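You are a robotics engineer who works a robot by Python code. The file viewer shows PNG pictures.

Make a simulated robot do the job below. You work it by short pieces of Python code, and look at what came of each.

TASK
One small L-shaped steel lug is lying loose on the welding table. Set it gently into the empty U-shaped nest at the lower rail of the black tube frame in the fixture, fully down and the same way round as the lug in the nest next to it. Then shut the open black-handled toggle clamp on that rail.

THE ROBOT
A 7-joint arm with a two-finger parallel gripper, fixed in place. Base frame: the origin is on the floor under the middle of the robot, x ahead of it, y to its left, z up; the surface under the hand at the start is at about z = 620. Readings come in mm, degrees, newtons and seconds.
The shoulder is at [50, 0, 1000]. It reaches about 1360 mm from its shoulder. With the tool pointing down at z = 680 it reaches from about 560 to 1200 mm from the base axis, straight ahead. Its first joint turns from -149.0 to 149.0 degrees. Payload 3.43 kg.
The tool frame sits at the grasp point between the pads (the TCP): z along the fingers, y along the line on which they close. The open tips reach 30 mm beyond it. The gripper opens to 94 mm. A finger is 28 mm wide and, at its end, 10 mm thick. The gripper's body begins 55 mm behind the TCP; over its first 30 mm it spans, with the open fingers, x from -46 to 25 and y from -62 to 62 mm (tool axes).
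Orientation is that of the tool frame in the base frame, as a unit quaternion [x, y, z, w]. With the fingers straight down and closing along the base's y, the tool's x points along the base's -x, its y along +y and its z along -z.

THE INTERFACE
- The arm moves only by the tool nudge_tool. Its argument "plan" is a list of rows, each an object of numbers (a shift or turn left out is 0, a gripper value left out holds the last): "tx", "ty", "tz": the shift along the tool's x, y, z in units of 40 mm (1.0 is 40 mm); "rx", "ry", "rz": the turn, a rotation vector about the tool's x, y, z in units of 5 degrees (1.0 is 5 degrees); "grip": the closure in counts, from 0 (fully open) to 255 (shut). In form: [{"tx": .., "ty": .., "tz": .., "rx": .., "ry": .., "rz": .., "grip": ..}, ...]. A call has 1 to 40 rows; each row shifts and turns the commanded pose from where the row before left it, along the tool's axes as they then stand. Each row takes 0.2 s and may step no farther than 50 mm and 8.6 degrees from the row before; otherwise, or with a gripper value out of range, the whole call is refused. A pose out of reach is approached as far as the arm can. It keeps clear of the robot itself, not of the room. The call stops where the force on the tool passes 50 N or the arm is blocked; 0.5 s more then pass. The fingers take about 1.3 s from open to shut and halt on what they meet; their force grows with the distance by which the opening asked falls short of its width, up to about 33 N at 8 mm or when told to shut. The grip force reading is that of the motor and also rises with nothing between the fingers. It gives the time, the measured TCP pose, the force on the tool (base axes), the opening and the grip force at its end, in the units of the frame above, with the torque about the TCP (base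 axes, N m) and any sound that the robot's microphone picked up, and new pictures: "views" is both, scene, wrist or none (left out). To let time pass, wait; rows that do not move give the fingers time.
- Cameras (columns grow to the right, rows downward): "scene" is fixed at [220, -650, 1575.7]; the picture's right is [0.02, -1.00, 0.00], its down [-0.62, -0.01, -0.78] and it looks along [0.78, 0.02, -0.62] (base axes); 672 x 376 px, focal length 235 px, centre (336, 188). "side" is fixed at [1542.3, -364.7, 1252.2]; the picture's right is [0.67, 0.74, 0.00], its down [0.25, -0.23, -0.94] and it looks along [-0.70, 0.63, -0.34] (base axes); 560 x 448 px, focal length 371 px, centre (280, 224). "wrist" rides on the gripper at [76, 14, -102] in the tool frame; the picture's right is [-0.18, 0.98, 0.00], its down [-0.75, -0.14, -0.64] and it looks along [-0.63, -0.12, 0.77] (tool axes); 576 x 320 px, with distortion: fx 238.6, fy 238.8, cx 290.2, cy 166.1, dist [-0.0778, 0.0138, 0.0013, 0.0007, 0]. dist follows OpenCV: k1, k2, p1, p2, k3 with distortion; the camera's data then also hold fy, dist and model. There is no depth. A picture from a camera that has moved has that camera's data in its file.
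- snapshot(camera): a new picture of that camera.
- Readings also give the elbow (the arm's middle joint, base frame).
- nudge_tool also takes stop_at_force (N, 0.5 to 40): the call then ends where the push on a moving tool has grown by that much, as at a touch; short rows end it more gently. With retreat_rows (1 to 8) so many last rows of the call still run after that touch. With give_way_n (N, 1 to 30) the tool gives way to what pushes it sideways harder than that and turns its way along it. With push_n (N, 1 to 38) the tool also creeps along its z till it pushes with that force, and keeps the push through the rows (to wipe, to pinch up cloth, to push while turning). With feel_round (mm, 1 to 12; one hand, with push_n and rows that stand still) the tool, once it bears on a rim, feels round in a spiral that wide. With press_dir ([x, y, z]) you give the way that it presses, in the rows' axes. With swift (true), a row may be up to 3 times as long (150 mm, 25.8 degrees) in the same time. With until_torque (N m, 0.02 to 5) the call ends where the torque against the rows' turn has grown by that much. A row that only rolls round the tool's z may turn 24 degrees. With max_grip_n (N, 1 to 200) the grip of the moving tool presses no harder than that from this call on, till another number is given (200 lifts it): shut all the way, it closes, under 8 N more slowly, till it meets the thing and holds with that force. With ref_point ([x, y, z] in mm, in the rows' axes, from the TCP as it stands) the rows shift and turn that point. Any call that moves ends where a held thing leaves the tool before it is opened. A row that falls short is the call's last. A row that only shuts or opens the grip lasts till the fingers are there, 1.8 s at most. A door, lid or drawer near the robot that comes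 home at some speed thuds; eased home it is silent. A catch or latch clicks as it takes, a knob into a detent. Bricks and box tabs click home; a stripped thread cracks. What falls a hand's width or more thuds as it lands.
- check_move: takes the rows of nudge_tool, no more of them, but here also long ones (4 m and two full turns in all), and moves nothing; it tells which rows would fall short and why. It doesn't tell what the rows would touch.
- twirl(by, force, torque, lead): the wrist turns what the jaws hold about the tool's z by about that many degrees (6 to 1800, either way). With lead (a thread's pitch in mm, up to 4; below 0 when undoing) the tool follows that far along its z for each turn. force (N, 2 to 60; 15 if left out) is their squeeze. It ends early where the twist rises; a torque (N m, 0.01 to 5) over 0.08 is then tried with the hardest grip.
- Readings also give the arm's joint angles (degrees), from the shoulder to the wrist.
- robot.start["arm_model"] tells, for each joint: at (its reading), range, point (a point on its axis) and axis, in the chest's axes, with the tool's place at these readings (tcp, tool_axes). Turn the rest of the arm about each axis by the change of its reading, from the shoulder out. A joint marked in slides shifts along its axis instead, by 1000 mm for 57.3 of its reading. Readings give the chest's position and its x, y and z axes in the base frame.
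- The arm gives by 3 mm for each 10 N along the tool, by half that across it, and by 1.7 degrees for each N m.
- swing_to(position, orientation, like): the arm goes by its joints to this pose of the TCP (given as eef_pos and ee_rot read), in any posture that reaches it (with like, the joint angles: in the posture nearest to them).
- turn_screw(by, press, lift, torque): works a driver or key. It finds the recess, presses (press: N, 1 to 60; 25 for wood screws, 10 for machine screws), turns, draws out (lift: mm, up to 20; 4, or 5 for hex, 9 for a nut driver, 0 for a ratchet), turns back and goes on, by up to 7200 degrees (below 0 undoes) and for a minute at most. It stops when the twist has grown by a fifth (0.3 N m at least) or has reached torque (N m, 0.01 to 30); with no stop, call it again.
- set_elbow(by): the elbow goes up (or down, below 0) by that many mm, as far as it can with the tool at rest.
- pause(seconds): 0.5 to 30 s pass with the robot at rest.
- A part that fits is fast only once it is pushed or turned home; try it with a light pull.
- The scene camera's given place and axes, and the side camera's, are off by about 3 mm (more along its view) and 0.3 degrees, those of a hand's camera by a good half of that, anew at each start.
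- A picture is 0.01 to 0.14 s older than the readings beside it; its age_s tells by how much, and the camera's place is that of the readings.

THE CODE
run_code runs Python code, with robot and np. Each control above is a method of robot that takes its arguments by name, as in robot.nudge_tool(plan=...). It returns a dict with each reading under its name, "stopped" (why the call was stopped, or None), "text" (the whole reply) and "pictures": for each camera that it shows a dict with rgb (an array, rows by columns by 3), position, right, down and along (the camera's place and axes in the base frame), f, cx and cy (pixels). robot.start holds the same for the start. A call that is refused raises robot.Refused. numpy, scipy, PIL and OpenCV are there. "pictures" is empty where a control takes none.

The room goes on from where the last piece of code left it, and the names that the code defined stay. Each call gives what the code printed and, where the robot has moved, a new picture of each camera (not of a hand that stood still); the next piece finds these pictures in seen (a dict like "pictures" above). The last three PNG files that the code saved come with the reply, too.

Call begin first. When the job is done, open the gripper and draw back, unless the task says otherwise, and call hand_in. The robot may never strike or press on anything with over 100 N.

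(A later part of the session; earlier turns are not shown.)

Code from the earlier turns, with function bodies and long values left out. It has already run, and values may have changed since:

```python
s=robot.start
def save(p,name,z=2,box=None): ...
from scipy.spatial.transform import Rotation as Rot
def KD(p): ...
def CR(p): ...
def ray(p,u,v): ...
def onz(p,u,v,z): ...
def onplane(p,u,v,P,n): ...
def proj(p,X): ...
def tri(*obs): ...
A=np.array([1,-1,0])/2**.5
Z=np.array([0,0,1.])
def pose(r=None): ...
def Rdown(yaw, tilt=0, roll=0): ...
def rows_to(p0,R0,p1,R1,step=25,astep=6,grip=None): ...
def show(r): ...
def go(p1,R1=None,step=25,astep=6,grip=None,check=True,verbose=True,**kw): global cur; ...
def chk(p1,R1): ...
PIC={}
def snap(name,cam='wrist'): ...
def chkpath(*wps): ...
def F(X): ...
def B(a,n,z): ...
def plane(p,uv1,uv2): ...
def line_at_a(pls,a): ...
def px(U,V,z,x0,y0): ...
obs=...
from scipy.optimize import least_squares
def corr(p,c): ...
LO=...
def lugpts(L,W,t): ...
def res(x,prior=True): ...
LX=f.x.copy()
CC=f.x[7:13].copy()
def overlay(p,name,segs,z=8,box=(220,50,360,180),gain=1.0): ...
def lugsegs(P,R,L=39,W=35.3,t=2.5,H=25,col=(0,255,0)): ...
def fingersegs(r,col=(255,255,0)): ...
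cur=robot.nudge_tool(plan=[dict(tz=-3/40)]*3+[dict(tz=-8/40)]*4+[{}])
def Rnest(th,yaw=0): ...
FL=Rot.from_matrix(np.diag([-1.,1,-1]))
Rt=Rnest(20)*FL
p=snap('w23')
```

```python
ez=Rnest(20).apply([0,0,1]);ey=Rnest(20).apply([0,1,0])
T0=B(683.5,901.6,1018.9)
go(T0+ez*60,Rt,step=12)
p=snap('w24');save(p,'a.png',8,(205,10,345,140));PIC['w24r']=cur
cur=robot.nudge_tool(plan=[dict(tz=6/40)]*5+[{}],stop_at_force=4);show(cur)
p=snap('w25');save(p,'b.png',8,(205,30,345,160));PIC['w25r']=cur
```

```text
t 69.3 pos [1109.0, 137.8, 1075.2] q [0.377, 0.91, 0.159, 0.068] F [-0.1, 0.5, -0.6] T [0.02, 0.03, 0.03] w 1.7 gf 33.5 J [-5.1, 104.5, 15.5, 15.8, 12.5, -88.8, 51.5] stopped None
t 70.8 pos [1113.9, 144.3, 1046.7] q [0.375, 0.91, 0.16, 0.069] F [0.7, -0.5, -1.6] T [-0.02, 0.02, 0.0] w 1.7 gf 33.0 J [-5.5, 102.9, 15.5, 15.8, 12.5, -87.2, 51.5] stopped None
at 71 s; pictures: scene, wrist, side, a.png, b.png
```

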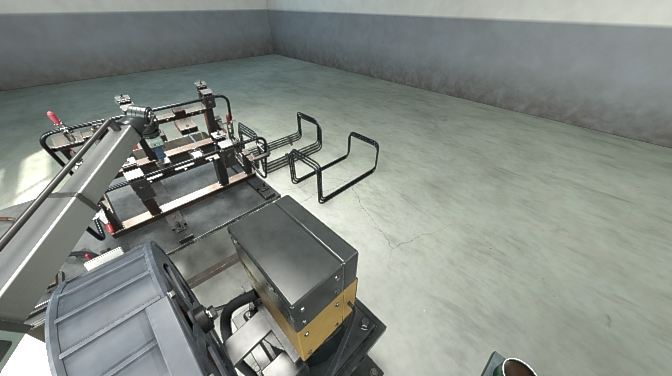

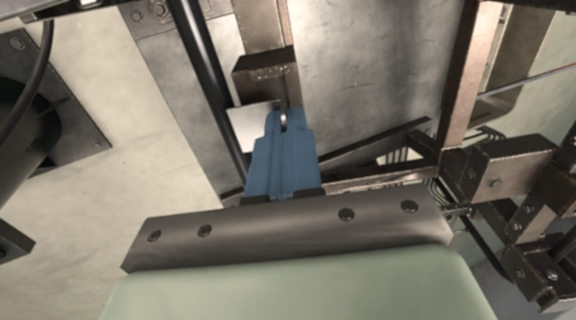

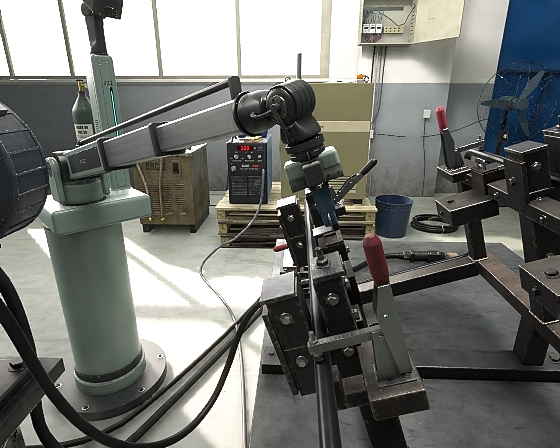

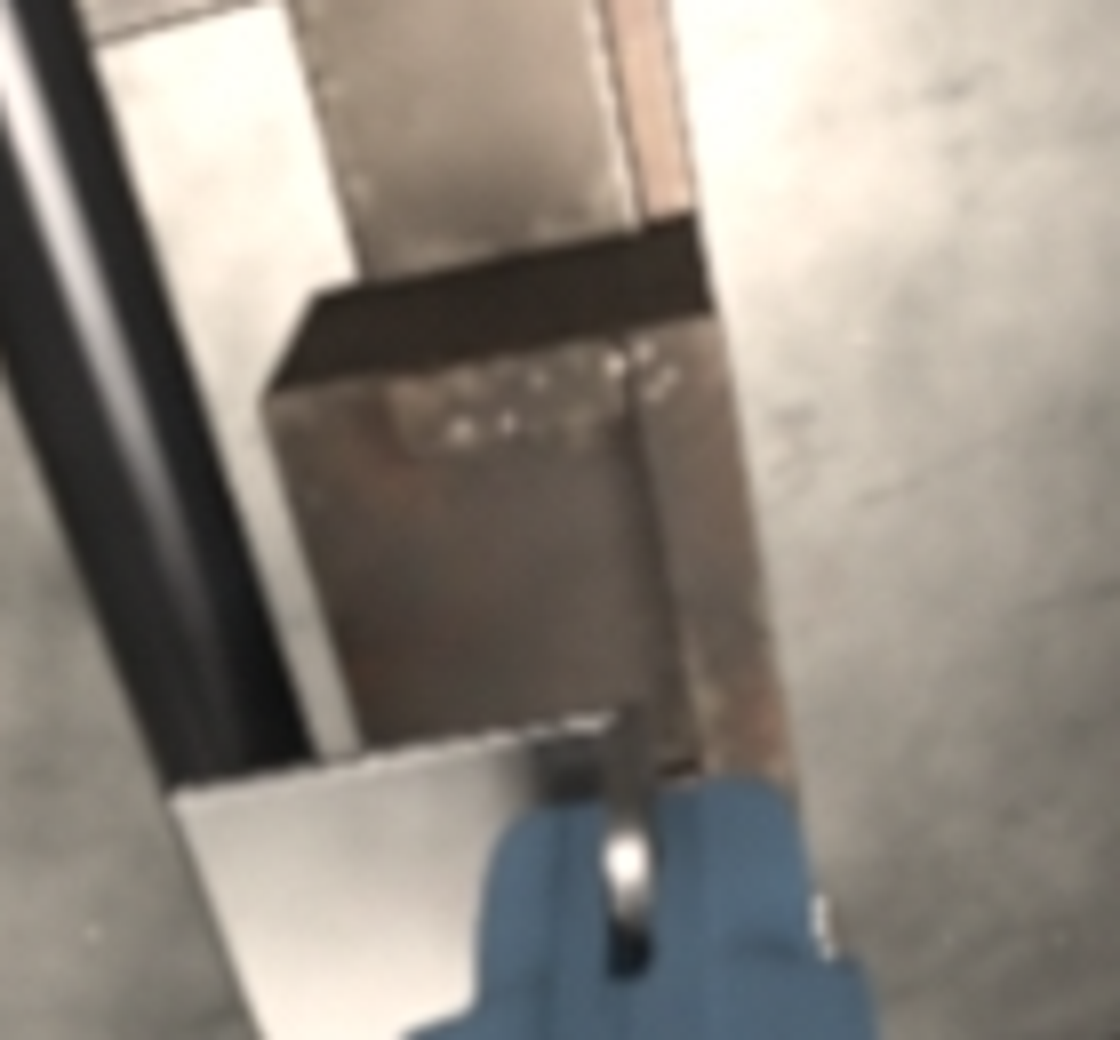

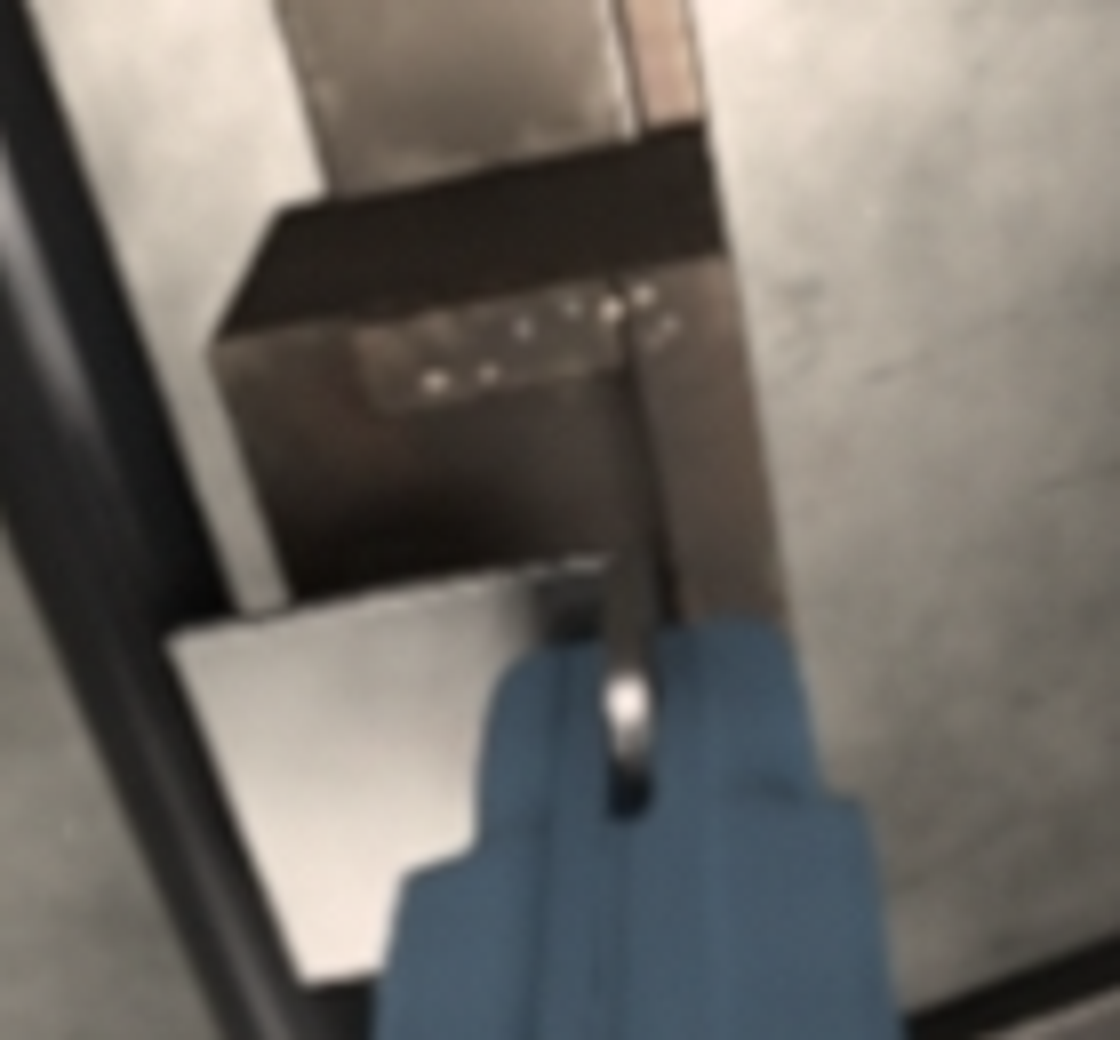

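```python
NO={k:(v[0],dict(v[1])) for k,v in obs.items()}
NO['w6'][1]['D1']=(812,453);NO['w5'][1]['D1']=(733,442);NO['w4'][1]['D1']=(790,421)
NO['w23']=((4,140,0),dict(P9=(436,211),P1=(487,203),P2=(483,168),P3=(578,148),P8=(629,173)))
NO['w24']=((8,205,10),dict(P10=(264,398),P7=(718,312),P6=(385,378),S=(622,335),Q1=(316,293),Q2=(694,210),P3=(702,770),P5=(403,450),P4=(632,412),D1=(463,430)))
NO['w25']=((8,205,30),dict(P10=(210,345),P7=(725,250),P6=(350,322),S=(617,277),Q1=(279,213),Q2=(704,120),P5=(373,412),P4=(632,367),D1=(433,381)))
HO=((8,215,70),dict(TR=(93,322),TL=(225,660),OR=(570,215),IR=(527,238)))
# nominal camera in the tool frame, from the mean of readings
def camtool(p,r):
    P,R=pose(r);return R.inv().apply(p['position']-P),R.inv().apply(CR(p))
cs=[camtool(s['pictures']['wrist'],s),camtool(PIC['w24'],PIC['w24r']),camtool(PIC['w25'],PIC['w25r'])]
for c in cs: print(c[0],c[1].round(4).ravel().tolist())
Mt=Rot.from_matrix(np.mean([c[1] for c in cs],0)).as_matrix()
CT=dict(PIC['w25']);CT['position']=np.array([76,14,-102.]);CT['right'],CT['down'],CT['along']=Mt
def nestpts(d):
    Wi,Wo,h,ls,tb,lf,hb,dx,dy=d
    return dict(P1=(Wo/2,-ls,h),P2=(Wi/2,-ls,h),P3=(Wi/2,0,h),P4=(-Wi/2,0,h),P5=(-Wi/2,-ls,h),P6=(-Wo/2,-ls,h),P7=(-Wo/2,tb,h),P8=(Wo/2,tb,h),P9=(Wo/2,-lf,0),P10=(-Wo/2,-lf,0),Q1=(-Wo/2,-lf,-hb),Q2=(-Wo/2,tb,-hb),S=(-Wo/2,0,h),D1=(dx,dy,h+0.3))
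RLT=Rot.from_matrix(np.array([[0,-1,0],[-1,0,0],[0,0,-1.]]).T)
def unpack(x):
    return dict(lug=x[:7],c=x[7:13],nP=x[13:16],nr=x[16:19],nd=x[19:28],hp=x[28:31],hr=x[31:34],v=x[34:].reshape(-1,6))
def BA(verbose=False):
    names=list(LO)+list(NO)
    def rs(x,vb=False):
        u=unpack(x);r=[];c=u['c'];l=u['lug']
        R=Rot.from_euler('z',l[3],degrees=True);pts=lugpts(*l[4:7]);Rn=Rnest(20)*Rot.from_rotvec(np.radians(u['nr']));npt=nestpts(u['nd'])
        for i,n in enumerate(names):
            q=corr(corr(PIC[n],u['v'][i]),c)
            o,d=LO[n] if n in LO else NO[n]
            X=[l[:3]+R.apply(pts[k]) if n in LO else u['nP']+Rn.apply(npt[k]) for k in d]
            e=proj(q,X)-np.array([px(*uv,*o) for uv in d.values()]);r+=list(e.ravel()/0.4)
            if vb: print(n,e.round(1).tolist())
        Rh=RLT*Rot.from_rotvec(np.radians(u['hr']))
        e=proj(corr(CT,c),[u['hp']+Rh.apply(pts[k]) for k in HO[1]])-np.array([px(*uv,*HO[0]) for uv in HO[1].values()]);r+=list(e.ravel()/0.4)
        if vb: print('held',e.round(1).tolist())
        r+=list(c[:3]/1.8)+list(c[3:]/0.2)+[(l[6]-2.7)/0.4,(l[2]-620)/0.7,(u['hp'][1]-l[6]/2)/0.2,(u['hp'][2]-39.1)/0.5,u['hp'][0]/1.5]+list(u['hr']/0.5)
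        r+=list((u['v']/np.array([.7,.7,.7,.2,.2,.2])).ravel())
        return np.array(r)
    x0=np.r_[LX[:7],CC,B(683.5,917,983),0,0,0,40,54,4,22,9,36,30,-22,-15,0,1.3,39,0,0,0,np.zeros(6*len(names))]
    f=least_squares(rs,x0);sd=np.sqrt(np.diag(np.linalg.inv(f.jac.T@f.jac)));u=unpack(f.x);us=unpack(sd)
    if verbose: rs(f.x,True)
    for k in u:
        if k!='v': print(k,u[k],us[k])
    u['names']=names;print('nest',F(u['nP']))
    return u
def nest_in_tool(u,n):
    q=corr(corr(PIC[n],u['v'][u['names'].index(n)]),u['c']);ct=corr(CT,u['c'])
    M=CR(ct).T@CR(q);Rn=Rnest(20)*Rot.from_rotvec(np.radians(u['nr']))
    P=ct['position']+M@(u['nP']-q['position']);R=Rot.from_matrix(M)*Rn
    return P,R
U=BA(True)
for n in('w24','w25'):
    P,R=nest_in_tool(U,n);print(n,P,np.degrees((R*FL).as_rotvec()))
```

```text
[  75.     13.   -101.45] [-0.1847, 0.9828, -0.0014, -0.7537, -0.1426, -0.6415, -0.6307, -0.1175, 0.7672]
[  76.96   13.25 -100.71] [-0.1816, 0.9834, -0.0002, -0.7543, -0.1395, -0.6414, -0.6309, -0.1164, 0.7671]
[  76.22   15.63 -100.89] [-0.1861, 0.9825, 0.0011, -0.7532, -0.1421, -0.6422, -0.6309, -0.1203, 0.7665]
w10 [[0.6, 0.1], [0.1, -0.4], [-0.6, 0.2]]
w11 [[0.4, 0.1], [-0.1, -0.5], [-0.4, 0.5]]
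w12 [[-0.0, -0.0], [-0.2, 0.2], [0.8, -0.2], [-0.4, 0.1]]
w13 [[-0.3, -0.0], [0.3, 0.0]]
w14 [[-0.1, -0.2], [-0.8, -0.6], [-0.9, 0.6], [1.8, 0.1]]
w15 [[0.2, -0.2], [-0.0, -0.2], [-0.0, 0.2], [-0.1, 0.3]]
w6 [[-0.5, 0.4], [0.0, -0.0], [0.3, -0.1], [0.0, 0.2], [-0.6, 0.1], [0.7, -0.3], [-0.2, -0.2], [0.1, -0.1], [-0.4, 0.2], [0.7, 0.1], [-0.2, -0.2]]
w5 [[-0.0, 0.3], [0.6, -0.2], [-0.3, 0.0], [0.1, 0.2], [0.0, 0.2], [0.1, -0.1], [0.1, -0.3], [0.1, -0.0], [-0.2, -0.4], [0.1, 0.2], [-0.6, 0.0]]
w4 [[0.3, -0.0], [0.4, -0.4], [-0.6, 0.2], [0.2, 0.1], [0.7, -0.1], [-0.1, -0.1], [-0.1, -0.2], [-0.2, 0.3], [0.2, 0.4], [-0.3, 0.1], [-0.6, -0.3]]
w23 [[-0.3, -0.4], [0.6, -0.1], [-0.4, 0.4], [0.5, -0.0], [-0.2, -0.0]]
w24 [[-0.3, -0.3], [-0.1, 0.2], [0.3, 0.5], [-0.6, -0.1], [-0.2, -0.0], [0.6, 0.1], [0.1, -0.1], [0.5, 0.8], [0.0, -0.2], [-0.3, -0.8]]
w25 [[-0.1, -0.2], [0.3, 0.5], [0.1, 1.1], [-0.5, -0.1], [-0.2, -0.3], [0.1, -0.0], [0.2, 0.1], [-0.2, -0.7], [0.3, -0.5]]
held [[0.1, -0.3], [0.1, 0.1], [-0.5, 0.2], [0.3, -0.0]]
lug [1053.27   48.36  619.6   -12.92   38.59   34.53    2.82] [0.51 0.52 0.61 0.28 0.36 0.31 0.18]
c [ 1.38 -0.28 -2.21 -0.23 -0.03 -0.04] [0.52 0.78 1.4  0.16 0.16 0.17]
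nP [1129.57  165.13  981.22] [0.69 0.63 1.42]
nr [-1.71  0.26  0.04] [0.34 0.34 0.23]
nd [ 39.65  54.43   5.34  23.06   9.84  36.78  43.58 -21.95 -16.95] [0.31 0.4  0.34 0.21 0.17 0.3  1.45 0.21 0.21]
hp [ 0.2   1.43 39.03] [0.57 0.2  0.46]
hr [-0.07 -0.11  0.14] [0.46 0.45 0.32]
nest [681.97 915.49 981.22]
w24 [ 4.78  0.34 98.8 ] [1.66 0.57 0.16]
w25 [ 3.52  0.59 69.07] [1.69 0.44 0.1 ]
at 71 s; pictures: none, as the robot has not moved
```

```python
def cam(u,n): return corr(corr(PIC[n],u['v'][u['names'].index(n)]),u['c'])
Rn=Rnest(20)*Rot.from_rotvec(np.radians(U['nr']))
TE=[('w25',(8,205,30),[(20,0),(235,612),(0,510),(228,1040)]),('w24',(8,205,10),[(78,0),(317,757),(0,365),(170,795)]),('w6',(8,220,30),[(0,155),(715,0),(0,358),(300,292),(830,190),(1120,140)]),('w4',(6,190,20),[(0,212),(990,0),(0,355),(1180,130)])]
def rt(x):
    r=[]
    for n,o,uvs in TE:
        for uv in uvs:
            O,d=ray(cam(U,n),*px(*uv,*o));O=Rn.inv().apply(O-U['nP']);d=Rn.inv().apply(d)
            m=np.cross(d,[1,0,0]);m/=np.linalg.norm(m);r.append(abs((np.array([0,x[0],x[1]])-O)@m)-x[2])
    return r
f=least_squares(rt,[-50,2,9.5]);print(f.x,np.array(rt(f.x)))
o4=(6,190,20);o6=(8,90,60);o5=(4,140,10)
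for k,a,b,c in [('FL',(303,302),(205,323),(131,311)),('FR',(563,249),(482,251),(289,272)),('hole',(480,563),(458,621),None),('nest BR',(695,586),(757,640),(403,479)),('nest wall FR out',(656,372),(632,394),(357,346)),('top R',(578,598),(515,680),None)]:
    ob=[(cam(U,'w4'),*px(*a,*o4)),(cam(U,'w6'),*px(*b,*o6))]+([(cam(U,'w5'),*px(*c,*o5))] if c else [])
    X,e=tri(*ob);print(k,Rn.inv().apply(X-U['nP']),e)
```

```text
[-50.65   3.5    8.77] [-0.22 -0.31 -0.37 -0.63  0.06 -0.42  0.38 -0.26  0.09  0.24  0.41  0.13
  0.2   0.35  0.13  0.4  -0.37  0.19]
FL [156.71 -40.49   4.77] [[0.0, 0.3], [-0.2, -0.2], [0.2, -0.0]]
FR [121.34 -40.63   3.62] [[0.2, -0.2], [0.2, -0.2], [-0.3, 0.4]]
hole [140.5   -3.85  14.67] [[0.0, 0.0], [-0.0, -0.0]]
nest BR [111.84   9.25   6.49] [[-0.0, 0.0], [-0.2, -0.4], [0.2, 0.4]]
nest wall FR out [112.18 -22.76   5.03] [[0.1, -0.1], [-0.1, -0.6], [0.0, 0.6]]
top R [126.27  -2.79  28.91] [[0.1, 0.4], [-0.1, -0.4]]
at 71 s; pictures: none, as the robot has not moved
```

```python
RNL=Rot.from_matrix(np.array([[0,-1,0],[1,0,0],[0,0,1.]]).T)
def delta(u,n,h,yb=-1.3):
    P,R=nest_in_tool(u,n);Rh=RLT*Rot.from_rotvec(np.radians(u['hr']))
    dR=R*RNL*Rh.inv();dP=P+R.apply([0,yb,h])-dR.apply(u['hp']);return dP,dR
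def rel(dP,dR=None,step=4,astep=1,extra=1,**kw):
    global cur
    rows=rows_to(np.zeros(3),Rot.identity(),dP,dR if dR is not None else Rot.identity(),step,astep)+[{}]*extra
    cur=robot.nudge_tool(plan=rows,**kw);show(cur);return cur
dP,dR=delta(U,'w25',16);print(dP,np.degrees(dR.as_rotvec()))
rel(dP,dR,stop_at_force=4)
p=snap('w26');save(p,'a.png',8,(205,40,345,170));PIC['w26r']=cur
```

```text
[ 2.95 -0.59 13.99] [1.58 0.37 0.23]
t 72.0 pos [1115.6, 152.1, 1033.9] q [0.377, 0.912, 0.148, 0.06] F [0.0, 0.1, -1.6] T [0.02, -0.03, 0.0] w 1.7 gf 33.0 J [-6.0, 102.2, 15.6, 15.9, 11.5, -87.8, 51.9] stopped None
at 72 s; pictures: scene, wrist, side, a.png
```

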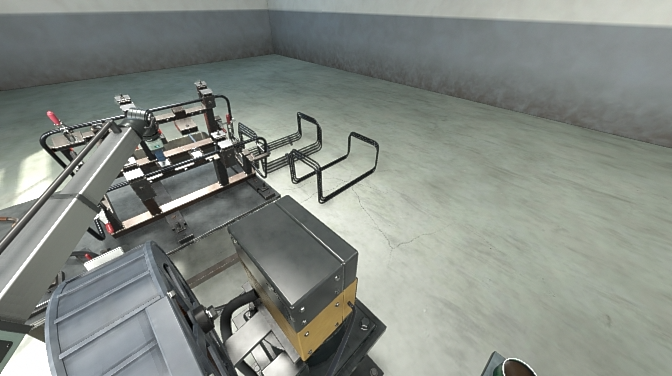

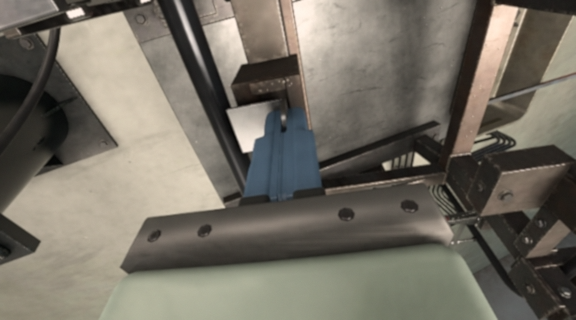

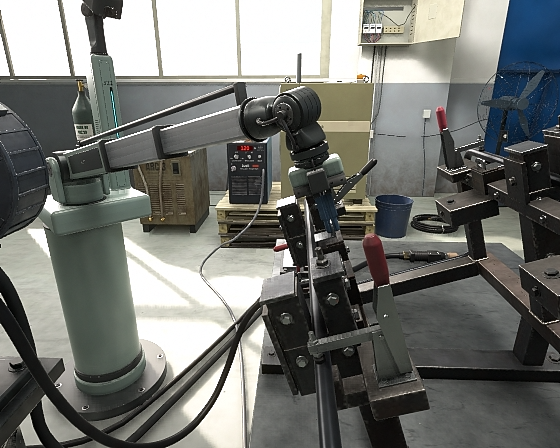

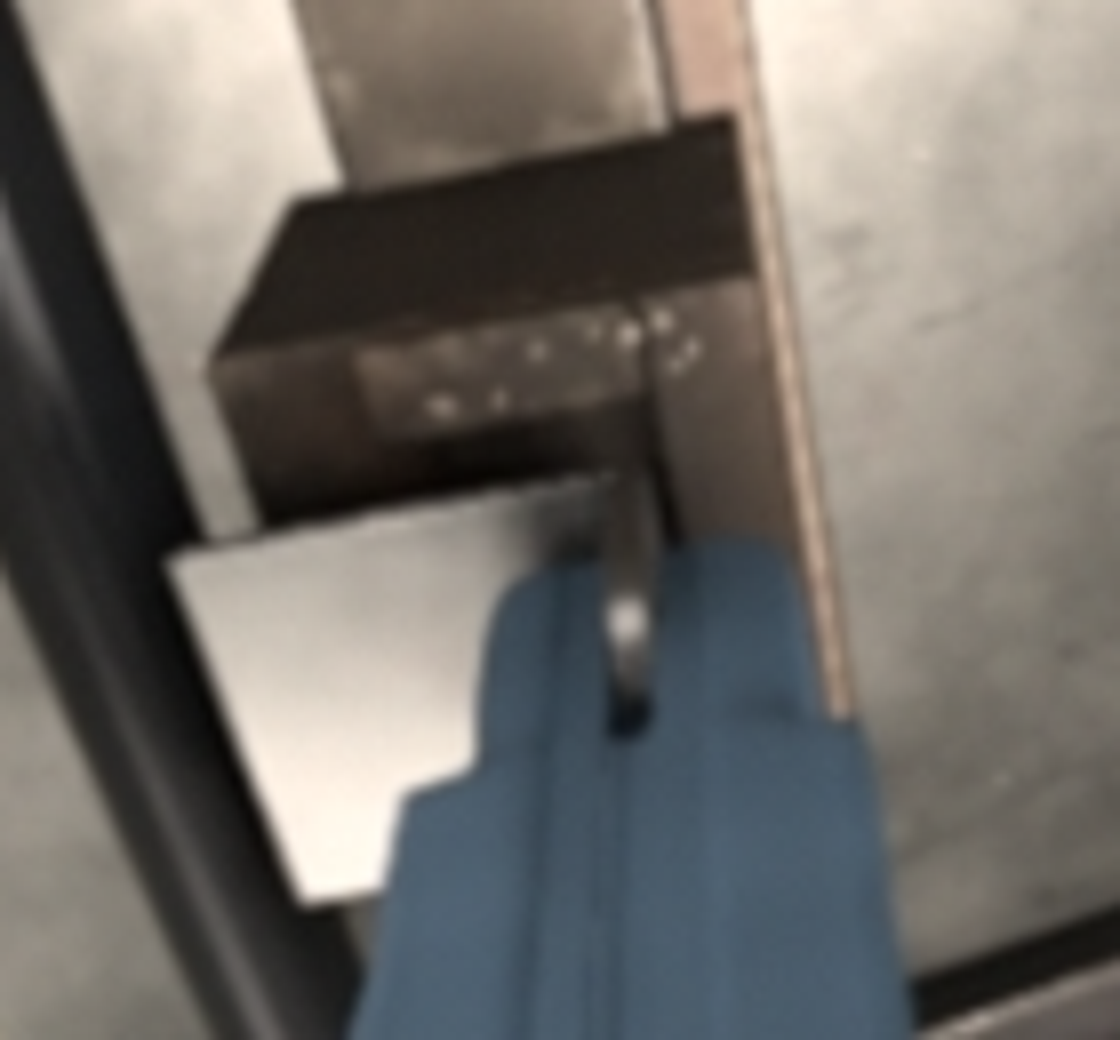

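```python
NO['w26']=((8,205,40),dict(P10=(207,364),P7=(755,272),P6=(352,341),S=(637,297),Q1=(293,203),Q2=(736,113),P5=(378,438),P4=(655,394),D1=(441,406)))
U=BA()
dP,dR=delta(U,'w26',8);print(dP,np.degrees(dR.as_rotvec()))
assert np.linalg.norm(dP[:2])<2
rel(dP,None,step=1.5,stop_at_force=3)
p=snap('w27');save(p,'a.png',8,(205,40,345,170));PIC['w27r']=cur
```

```text
lug [1053.28   48.37  619.62  -12.92   38.55   34.49    2.81] [0.51 0.52 0.61 0.28 0.35 0.31 0.18]
c [ 1.42 -0.13 -2.01 -0.27 -0.03 -0.03] [0.52 0.77 1.38 0.16 0.16 0.17]
nP [1129.49  165.03  981.63] [0.63 0.54 1.34]
nr [-1.79  0.06 -0.01] [0.29 0.31 0.22]
nd [ 39.52  54.47   5.23  23.1    9.77  36.79  44.4  -21.84 -17.06] [0.29 0.37 0.3  0.19 0.15 0.28 1.19 0.19 0.19]
hp [ 0.11  1.44 39.03] [0.57 0.2  0.46]
hr [-0.07 -0.12  0.14] [0.46 0.45 0.32]
nest [681.98 915.36 981.63]
[-0.62 -0.56  6.79] [ 0.15 -0.06  0.28]
t 73.7 pos [1115.7, 151.9, 1026.6] q [0.377, 0.913, 0.147, 0.061] F [0.2, 1.6, 0.0] T [-0.01, -0.01, 0.04] w 1.7 gf 32.5 J [-6.0, 101.9, 15.6, 15.9, 11.5, -87.4, 51.9] stopped stopped in row 6: the force on the tool changed by as much as was asked; the commanded pose now lies on the row's line, as far along as the tool got
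at 74 s; pictures: scene, wrist, side, a.png
```

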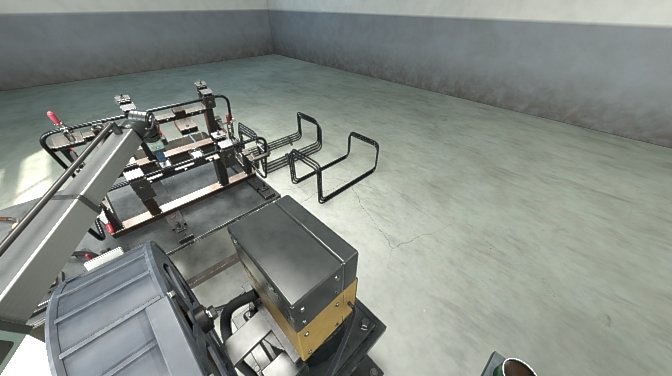

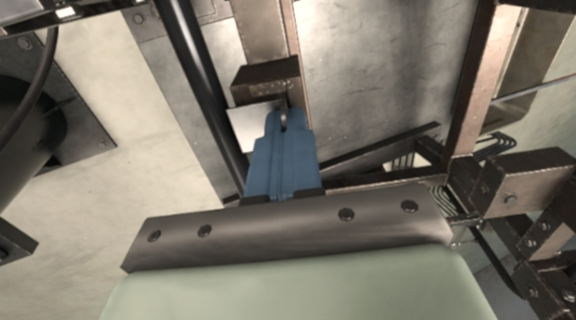

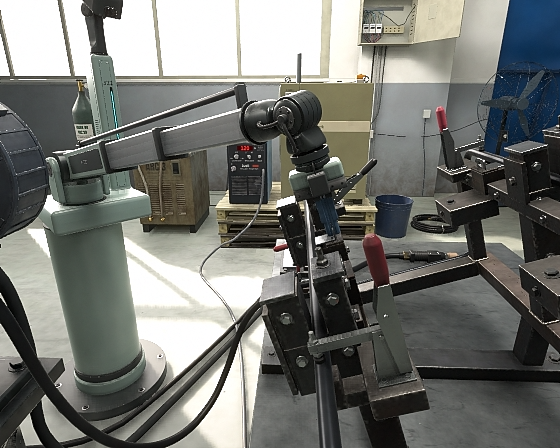

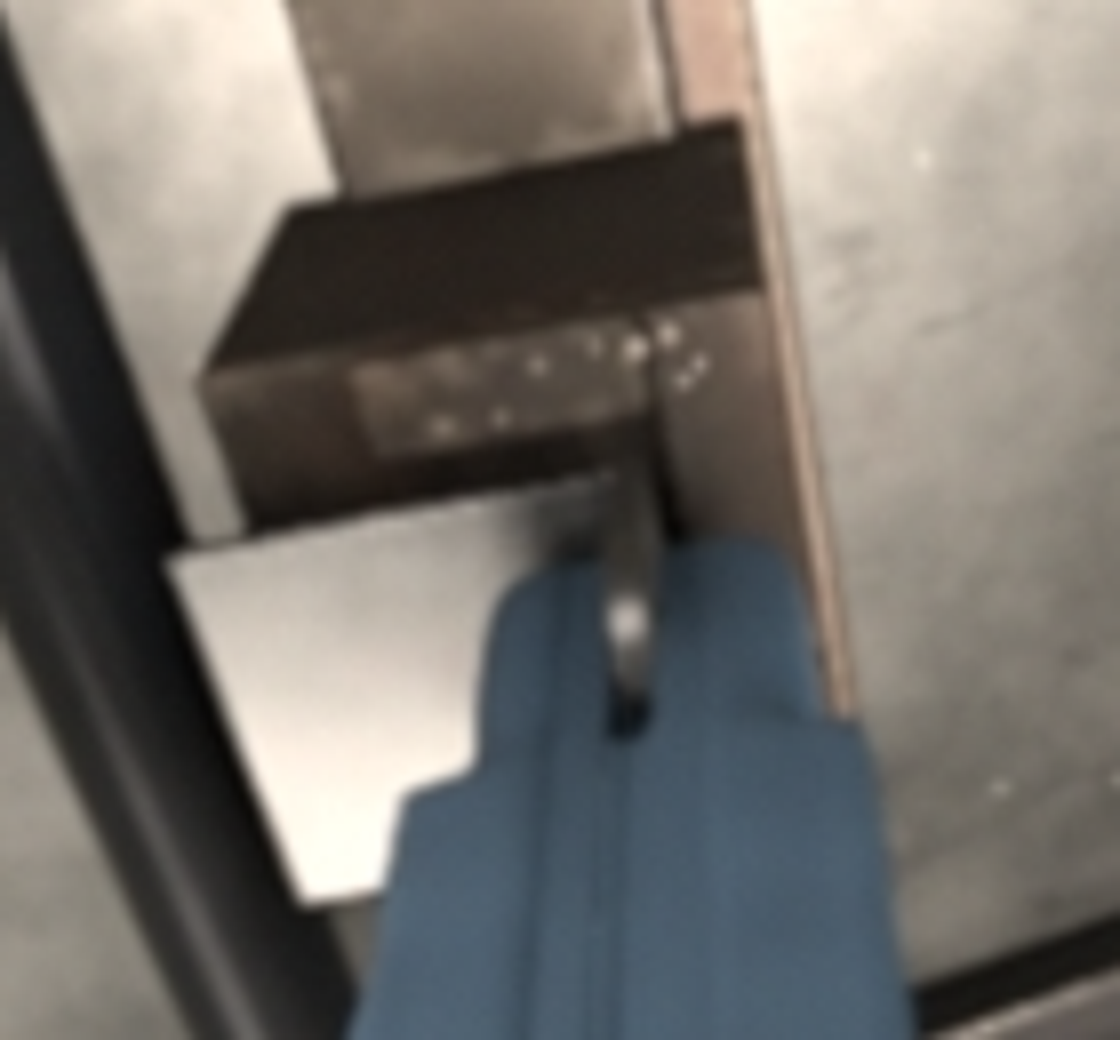

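```python
r=robot.pause(seconds=2);show(r);print('tool force',pose(r)[1].inv().apply(r['contact_force']))
NO['w27']=((8,205,40),dict(P10=(197,380),P7=(763,286),P6=(346,360),S=(643,312),Q1=(289,211),Q2=(743,119),P5=(375,458),P4=(660,411),D1=(441,426)))
U=BA()
def lug_in_nest(u,n):
    P,R=nest_in_tool(u,n);Rh=RLT*Rot.from_rotvec(np.radians(u['hr']))
    print('origin',R.inv().apply(u['hp']-P),'rot',np.degrees((R.inv()*Rh*RNL.inv()).as_rotvec()))
    for k,v in lugpts(*u['lug'][4:7]).items(): print(k,R.inv().apply(u['hp']+Rh.apply(v)-P))
lug_in_nest(U,'w27')
```

```text
t 75.7 pos [1115.7, 151.9, 1026.6] q [0.377, 0.913, 0.147, 0.061] F [-0.2, -0.1, -0.1] T [-0.02, -0.01, -0.03] w 1.7 gf 33.0 J [-6.0, 101.9, 15.6, 15.9, 11.5, -87.4, 51.9] stopped None
tool force [ 0.07 -0.23  0.03]
lug [1053.32   48.37  619.65  -12.93   38.47   34.42    2.81] [0.51 0.52 0.61 0.28 0.35 0.31 0.18]
c [ 1.41 -0.09 -1.62 -0.3  -0.03 -0.05] [0.51 0.77 1.36 0.16 0.16 0.17]
nP [1129.69  164.98  981.89] [0.6  0.5  1.29]
nr [-1.83 -0.1  -0.06] [0.27 0.28 0.21]
nd [ 39.4   54.47   5.14  23.13   9.7   36.78  44.96 -21.73 -17.1 ] [0.27 0.35 0.27 0.18 0.14 0.27 1.04 0.18 0.18]
hp [ 0.07  1.43 39.03] [0.56 0.2  0.46]
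hr [-0.08 -0.11  0.13] [0.46 0.45 0.32]
nest [682.15 915.47 981.89]
origin [ 0.03 -1.34  8.75] rot [0.06 0.19 0.24]
TR [-17.01 -39.88  11.57]
TL [ 17.41 -39.74  11.46]
IR [-17.16  -4.22  11.61]
IL [17.26 -4.07 11.5 ]
OR [-17.18  -1.41   8.81]
OL [17.24 -1.26  8.69]
at 76 s; pictures: scene, wrist, side
```

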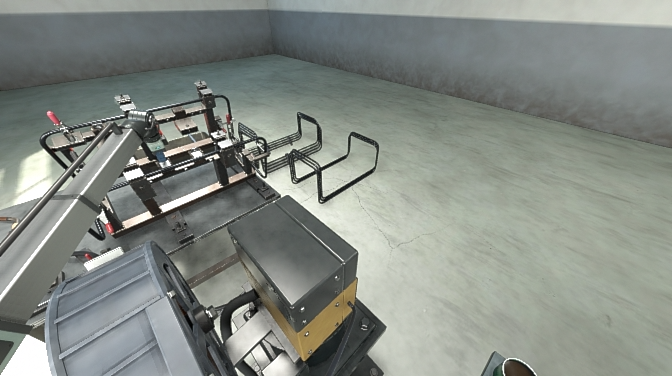

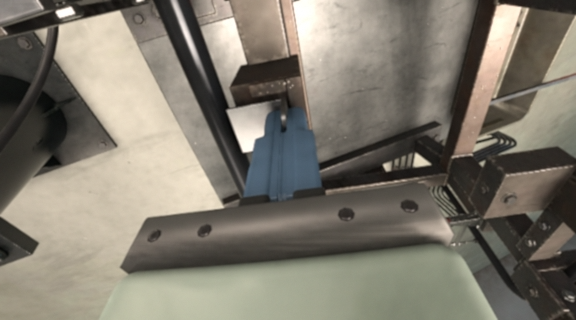

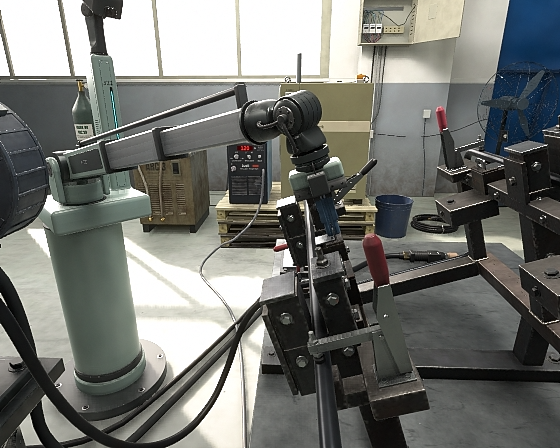

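```python
def probe(d,n=6):
    global cur
    cur=robot.nudge_tool(plan=[dict(tx=d[0]/40,ty=d[1]/40,tz=d[2]/40)]+[{}]*n)
    P,R=pose();f=R.inv().apply(cur['contact_force']);t=R.inv().apply(cur['ft_torque'])
    print(d,'nest',Rn.inv().apply(P-U['nP']),'Ftool',f,'Ttool',t,cur['stopped']);return f
for i in range(4):
    f=probe((0,0,0.6))
    if np.linalg.norm(f)>2: break
p=snap('w28');save(p,'a.png',8,(205,40,345,170))
```

```text
(0, 0, 0.6) nest [-0.87 -4.14 48.46] Ftool [ 0.36 -0.71 -0.76] Ttool [-0.04 -0.02  0.  ] None
(0, 0, 0.6) nest [-0.94 -4.37 48.43] Ftool [ 1.69  1.26 -2.85] Ttool [-0.04 -0.05 -0.04] None
at 79 s; pictures: scene, wrist, side, a.png
```

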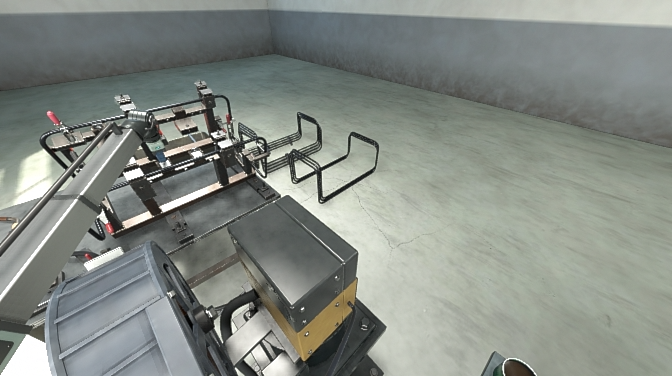

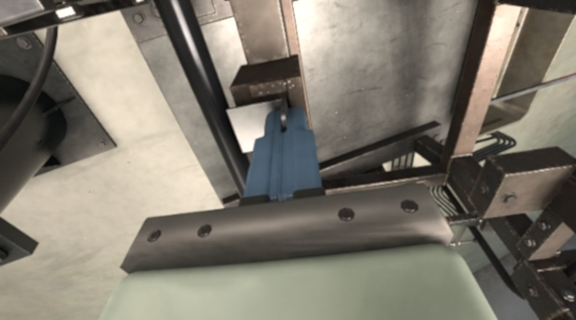

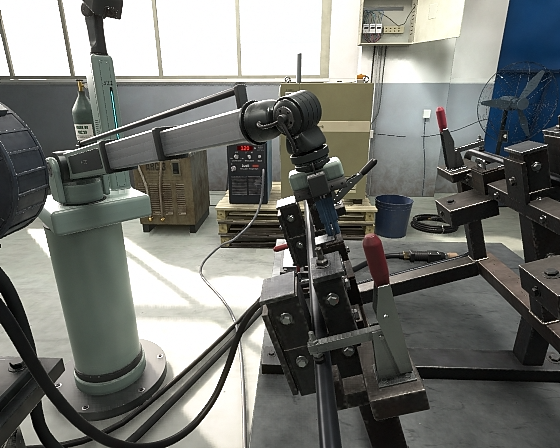

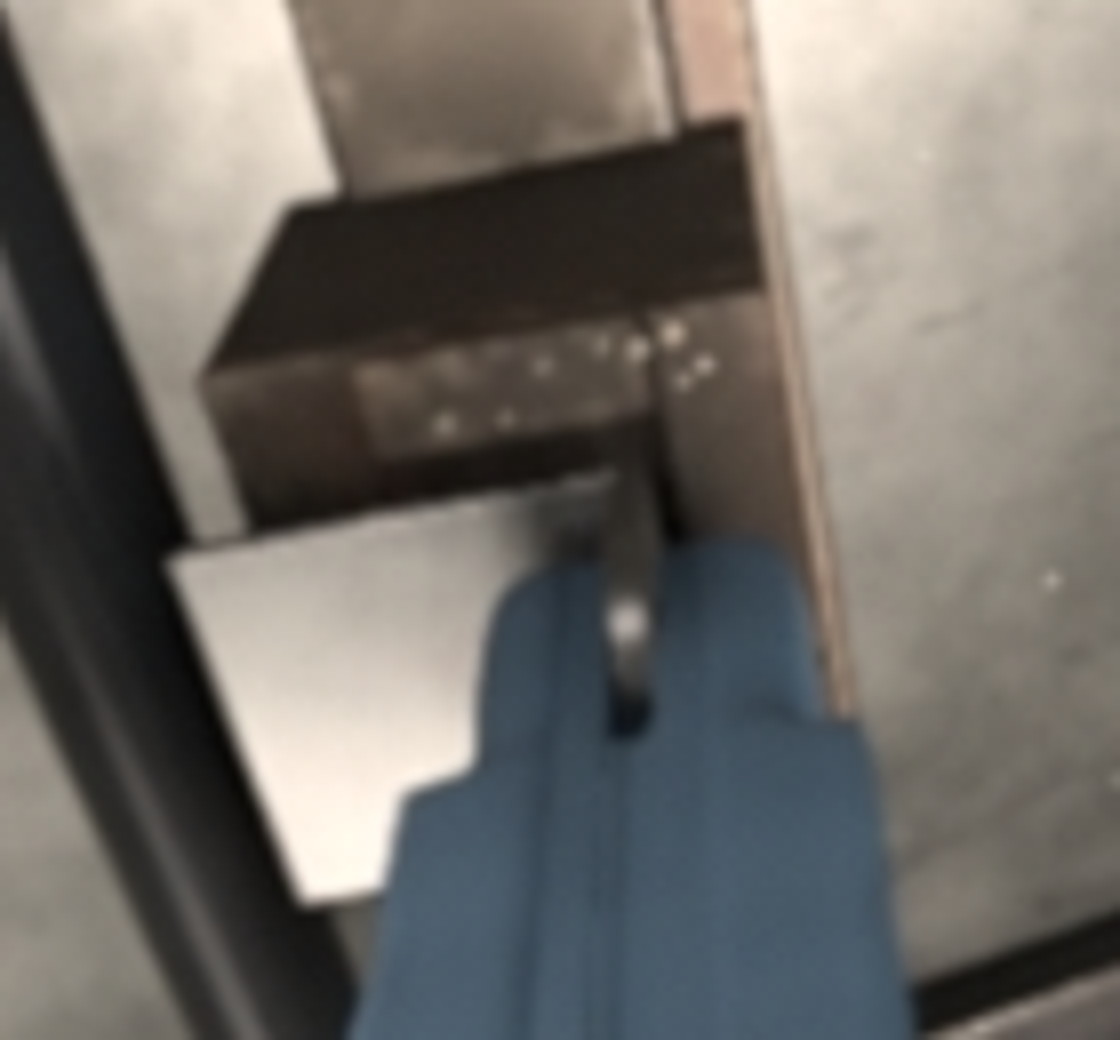

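```python
probe((0,0,-2.0),3)
probe((1.3,0,0),4)
for i in range(6):
    f=probe((0,0,0.7))
    if np.linalg.norm(f)>2: break
p=snap('w29');save(p,'a.png',8,(205,40,345,170))
```

```text
(0, 0, -2.0) nest [-0.87 -3.8  48.14] Ftool [-0.71 -1.11  1.1 ] Ttool [ 0.01 -0.01 -0.01] None
(1.3, 0, 0) nest [-3.14 -2.86 49.61] Ftool [-0.5   0.17  0.16] Ttool [-0.04  0.01 -0.02] None
(0, 0, 0.7) nest [-3.07 -2.93 49.63] Ftool [ 0.42 -0.39  0.29] Ttool [-0.01  0.02 -0.  ] None
(0, 0, 0.7) nest [-1.5  -3.95 47.02] Ftool [-0.42 -0.31  1.37] Ttool [-0.01 -0.01  0.02] None
(0, 0, 0.7) nest [-1.5  -3.95 47.02] Ftool [0.07 0.15 0.68] Ttool [ 0.02 -0.01  0.01] None
(0, 0, 0.7) nest [-2.21 -2.29 47.53] Ftool [ 0.71 -1.03  0.4 ] Ttool [ 0.02 -0.03 -0.02] None
(0, 0, 0.7) nest [-2.2  -3.01 45.34] Ftool [0.35 2.34 0.36] Ttool [-0.06 -0.01  0.03] None
at 88 s; pictures: scene, wrist, side, a.png
```

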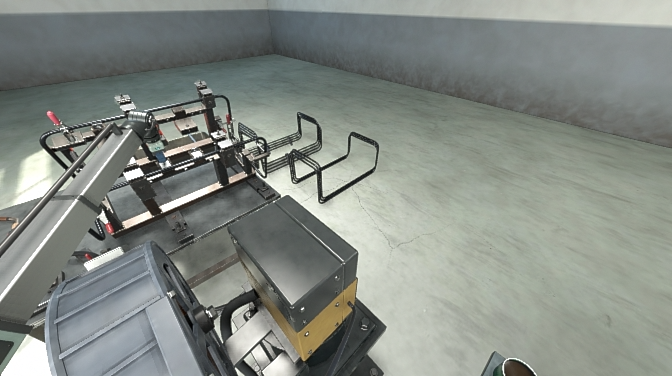

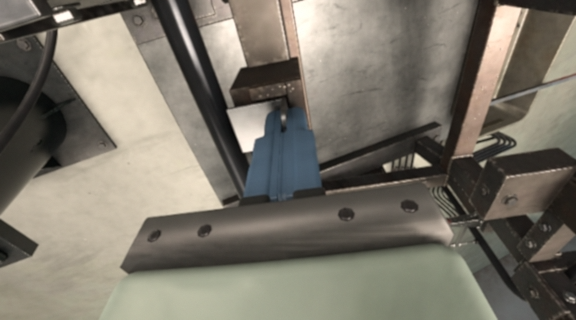

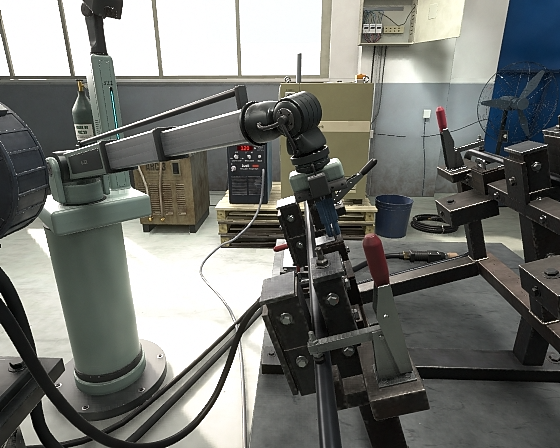

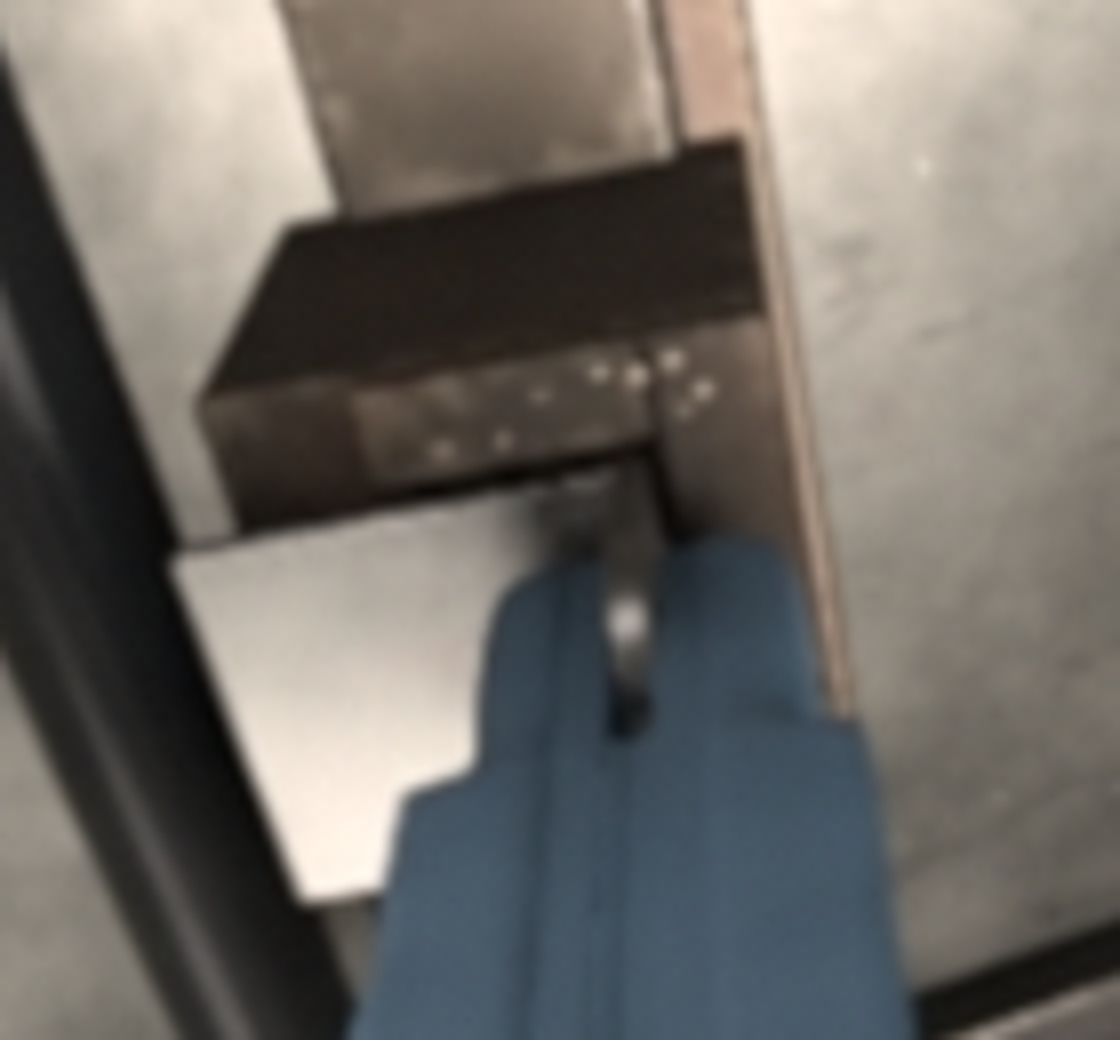

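```python
probe((0,0.5,0),6)
for i in range(7):
    f=probe((0,0,0.6),8)
    if f[2]<-3 or np.linalg.norm(f)>5: break
p=snap('w30');save(p,'a.png',8,(205,40,345,170))
```

```text
(0, 0.5, 0) nest [-2.27 -2.87 45.09] Ftool [-0.    0.47 -0.05] Ttool [-0.03  0.    0.04] None
(0, 0, 0.6) nest [-1.7  -2.28 45.52] Ftool [ 0.14 -0.66  0.2 ] Ttool [-0.02  0.    0.01] None
(0, 0, 0.6) nest [-1.63 -2.21 45.5 ] Ftool [0.92 0.95 0.95] Ttool [-0.04  0.04  0.  ] None
(0, 0, 0.6) nest [-1.34 -2.48 43.8 ] Ftool [ 0.14 -0.78 -0.79] Ttool [ 0.   -0.04 -0.  ] None
(0, 0, 0.6) nest [-1.34 -2.48 43.8 ] Ftool [-0.43  0.08 -1.13] Ttool [ 0.01 -0.03  0.05] None
(0, 0, 0.6) nest [-1.41 -2.71 43.77] Ftool [-0.57  2.05 -2.58] Ttool [-0.06 -0.09 -0.01] None
(0, 0, 0.6) nest [-1.34 -2.78 43.79] Ftool [-0.15  0.86 -2.14] Ttool [ 0.   -0.04 -0.01] None
(0, 0, 0.6) nest [-1.56 -2.88 43.72] Ftool [-1.08  0.59 -4.65] Ttool [-0.03 -0.09 -0.01] None
at 103 s; pictures: scene, wrist, side, a.png
```

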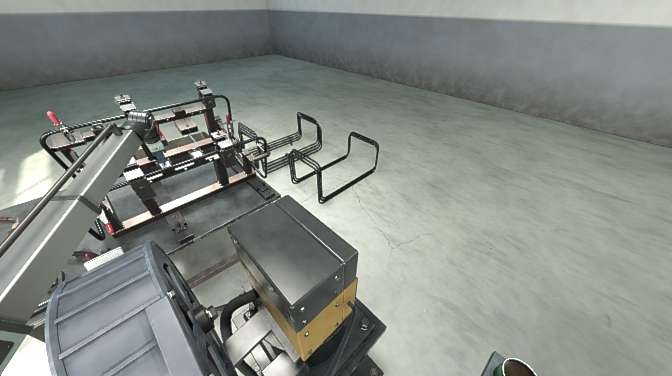

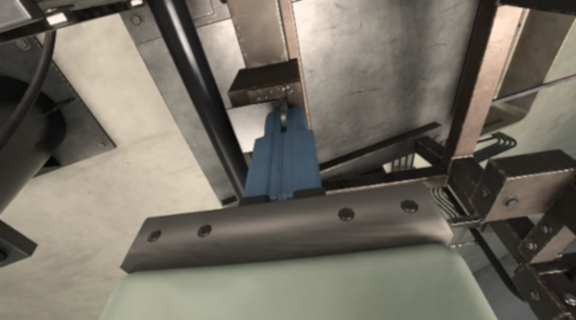

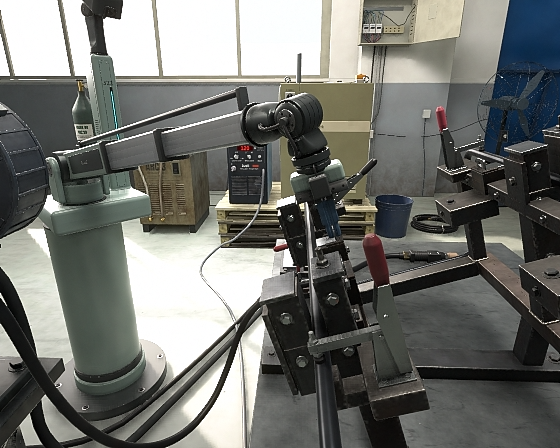

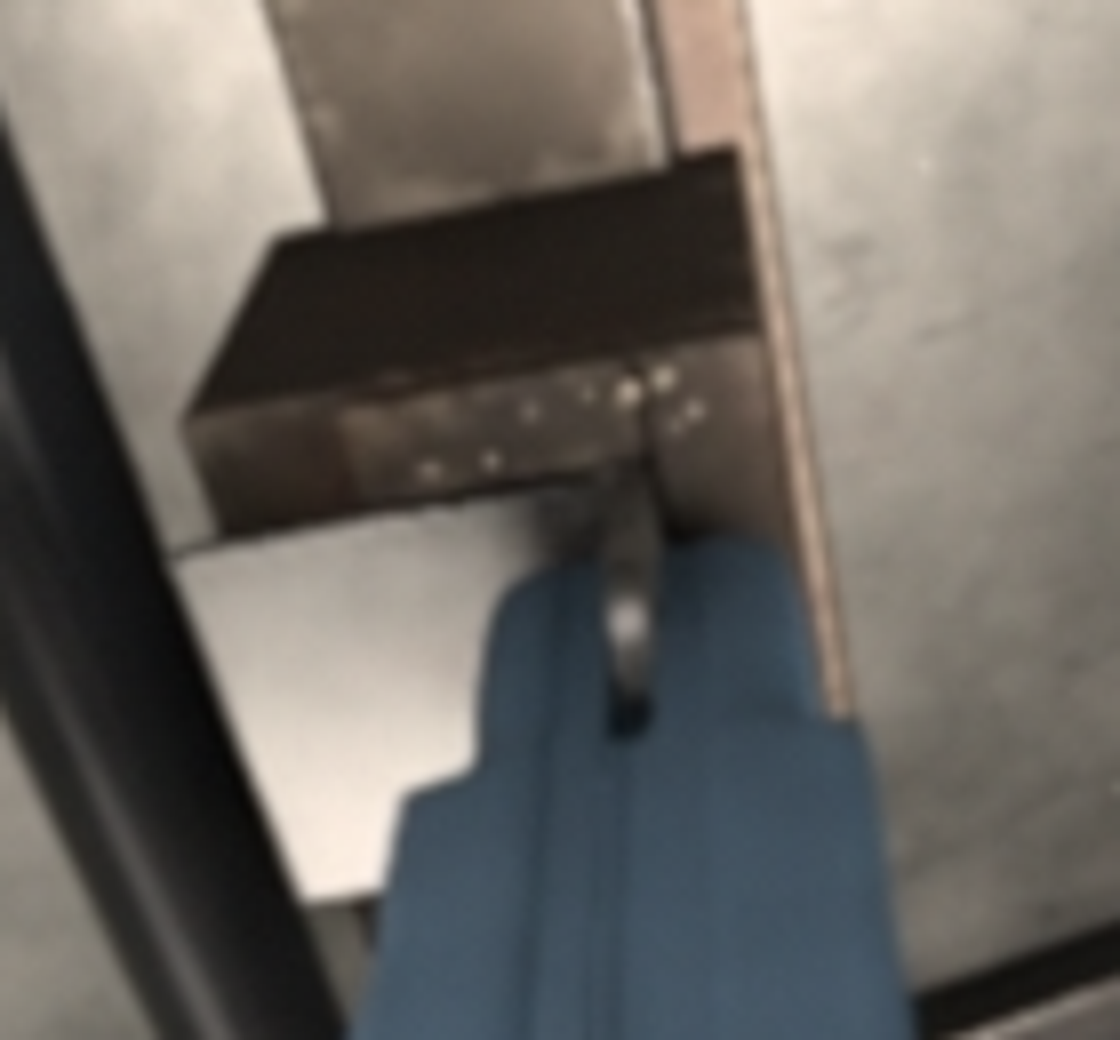

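```python
probe((0,0,-0.9),6)
cur=robot.nudge_tool(plan=[dict(grip=g) for g in (245,236,228,220,212)]+[{}]*3);show(cur)
p=snap('w31');save(p,'a.png',8,(205,40,345,170))
cur=robot.nudge_tool(plan=[dict(tz=-3/40)]*5+[dict(tz=-8/40)]*4+[{}],stop_at_force=4);show(cur)
cur=robot.nudge_tool(plan=[dict(grip=60)]+[{}]);show(cur)
p=snap('w32');save(p,'b.png',8,(205,30,345,160))
```

```text
(0, 0, -0.9) nest [-1.48 -3.08 43.79] Ftool [-0.22  0.42 -2.81] Ttool [-0.04 -0.07 -0.01] None
t 106.3 pos [1118.1, 155.4, 1021.9] q [0.377, 0.912, 0.148, 0.063] F [0.3, 0.3, -0.8] T [0.01, 0.01, 0.0] w 16.1 gf 0.0 J [-6.2, 101.6, 15.6, 15.9, 11.3, -87.1, 52.0] stopped None
t 109.2 pos [1105.4, 145.0, 1065.9] q [0.377, 0.912, 0.148, 0.063] F [-0.1, -0.3, -0.1] T [0.01, 0.02, 0.05] w 16.1 gf 0.0 J [-5.7, 104.1, 15.5, 15.9, 11.4, -89.6, 51.9] stopped None
t 110.5 pos [1105.4, 145.0, 1065.9] q [0.377, 0.912, 0.148, 0.063] F [-0.8, -0.1, -0.4] T [0.02, 0.0, 0.01] w 71.8 gf 0.0 J [-5.6, 104.1, 15.5, 15.9, 11.4, -89.6, 51.9] stopped None
at 111 s; pictures: scene, wrist, side, a.png, b.png
```

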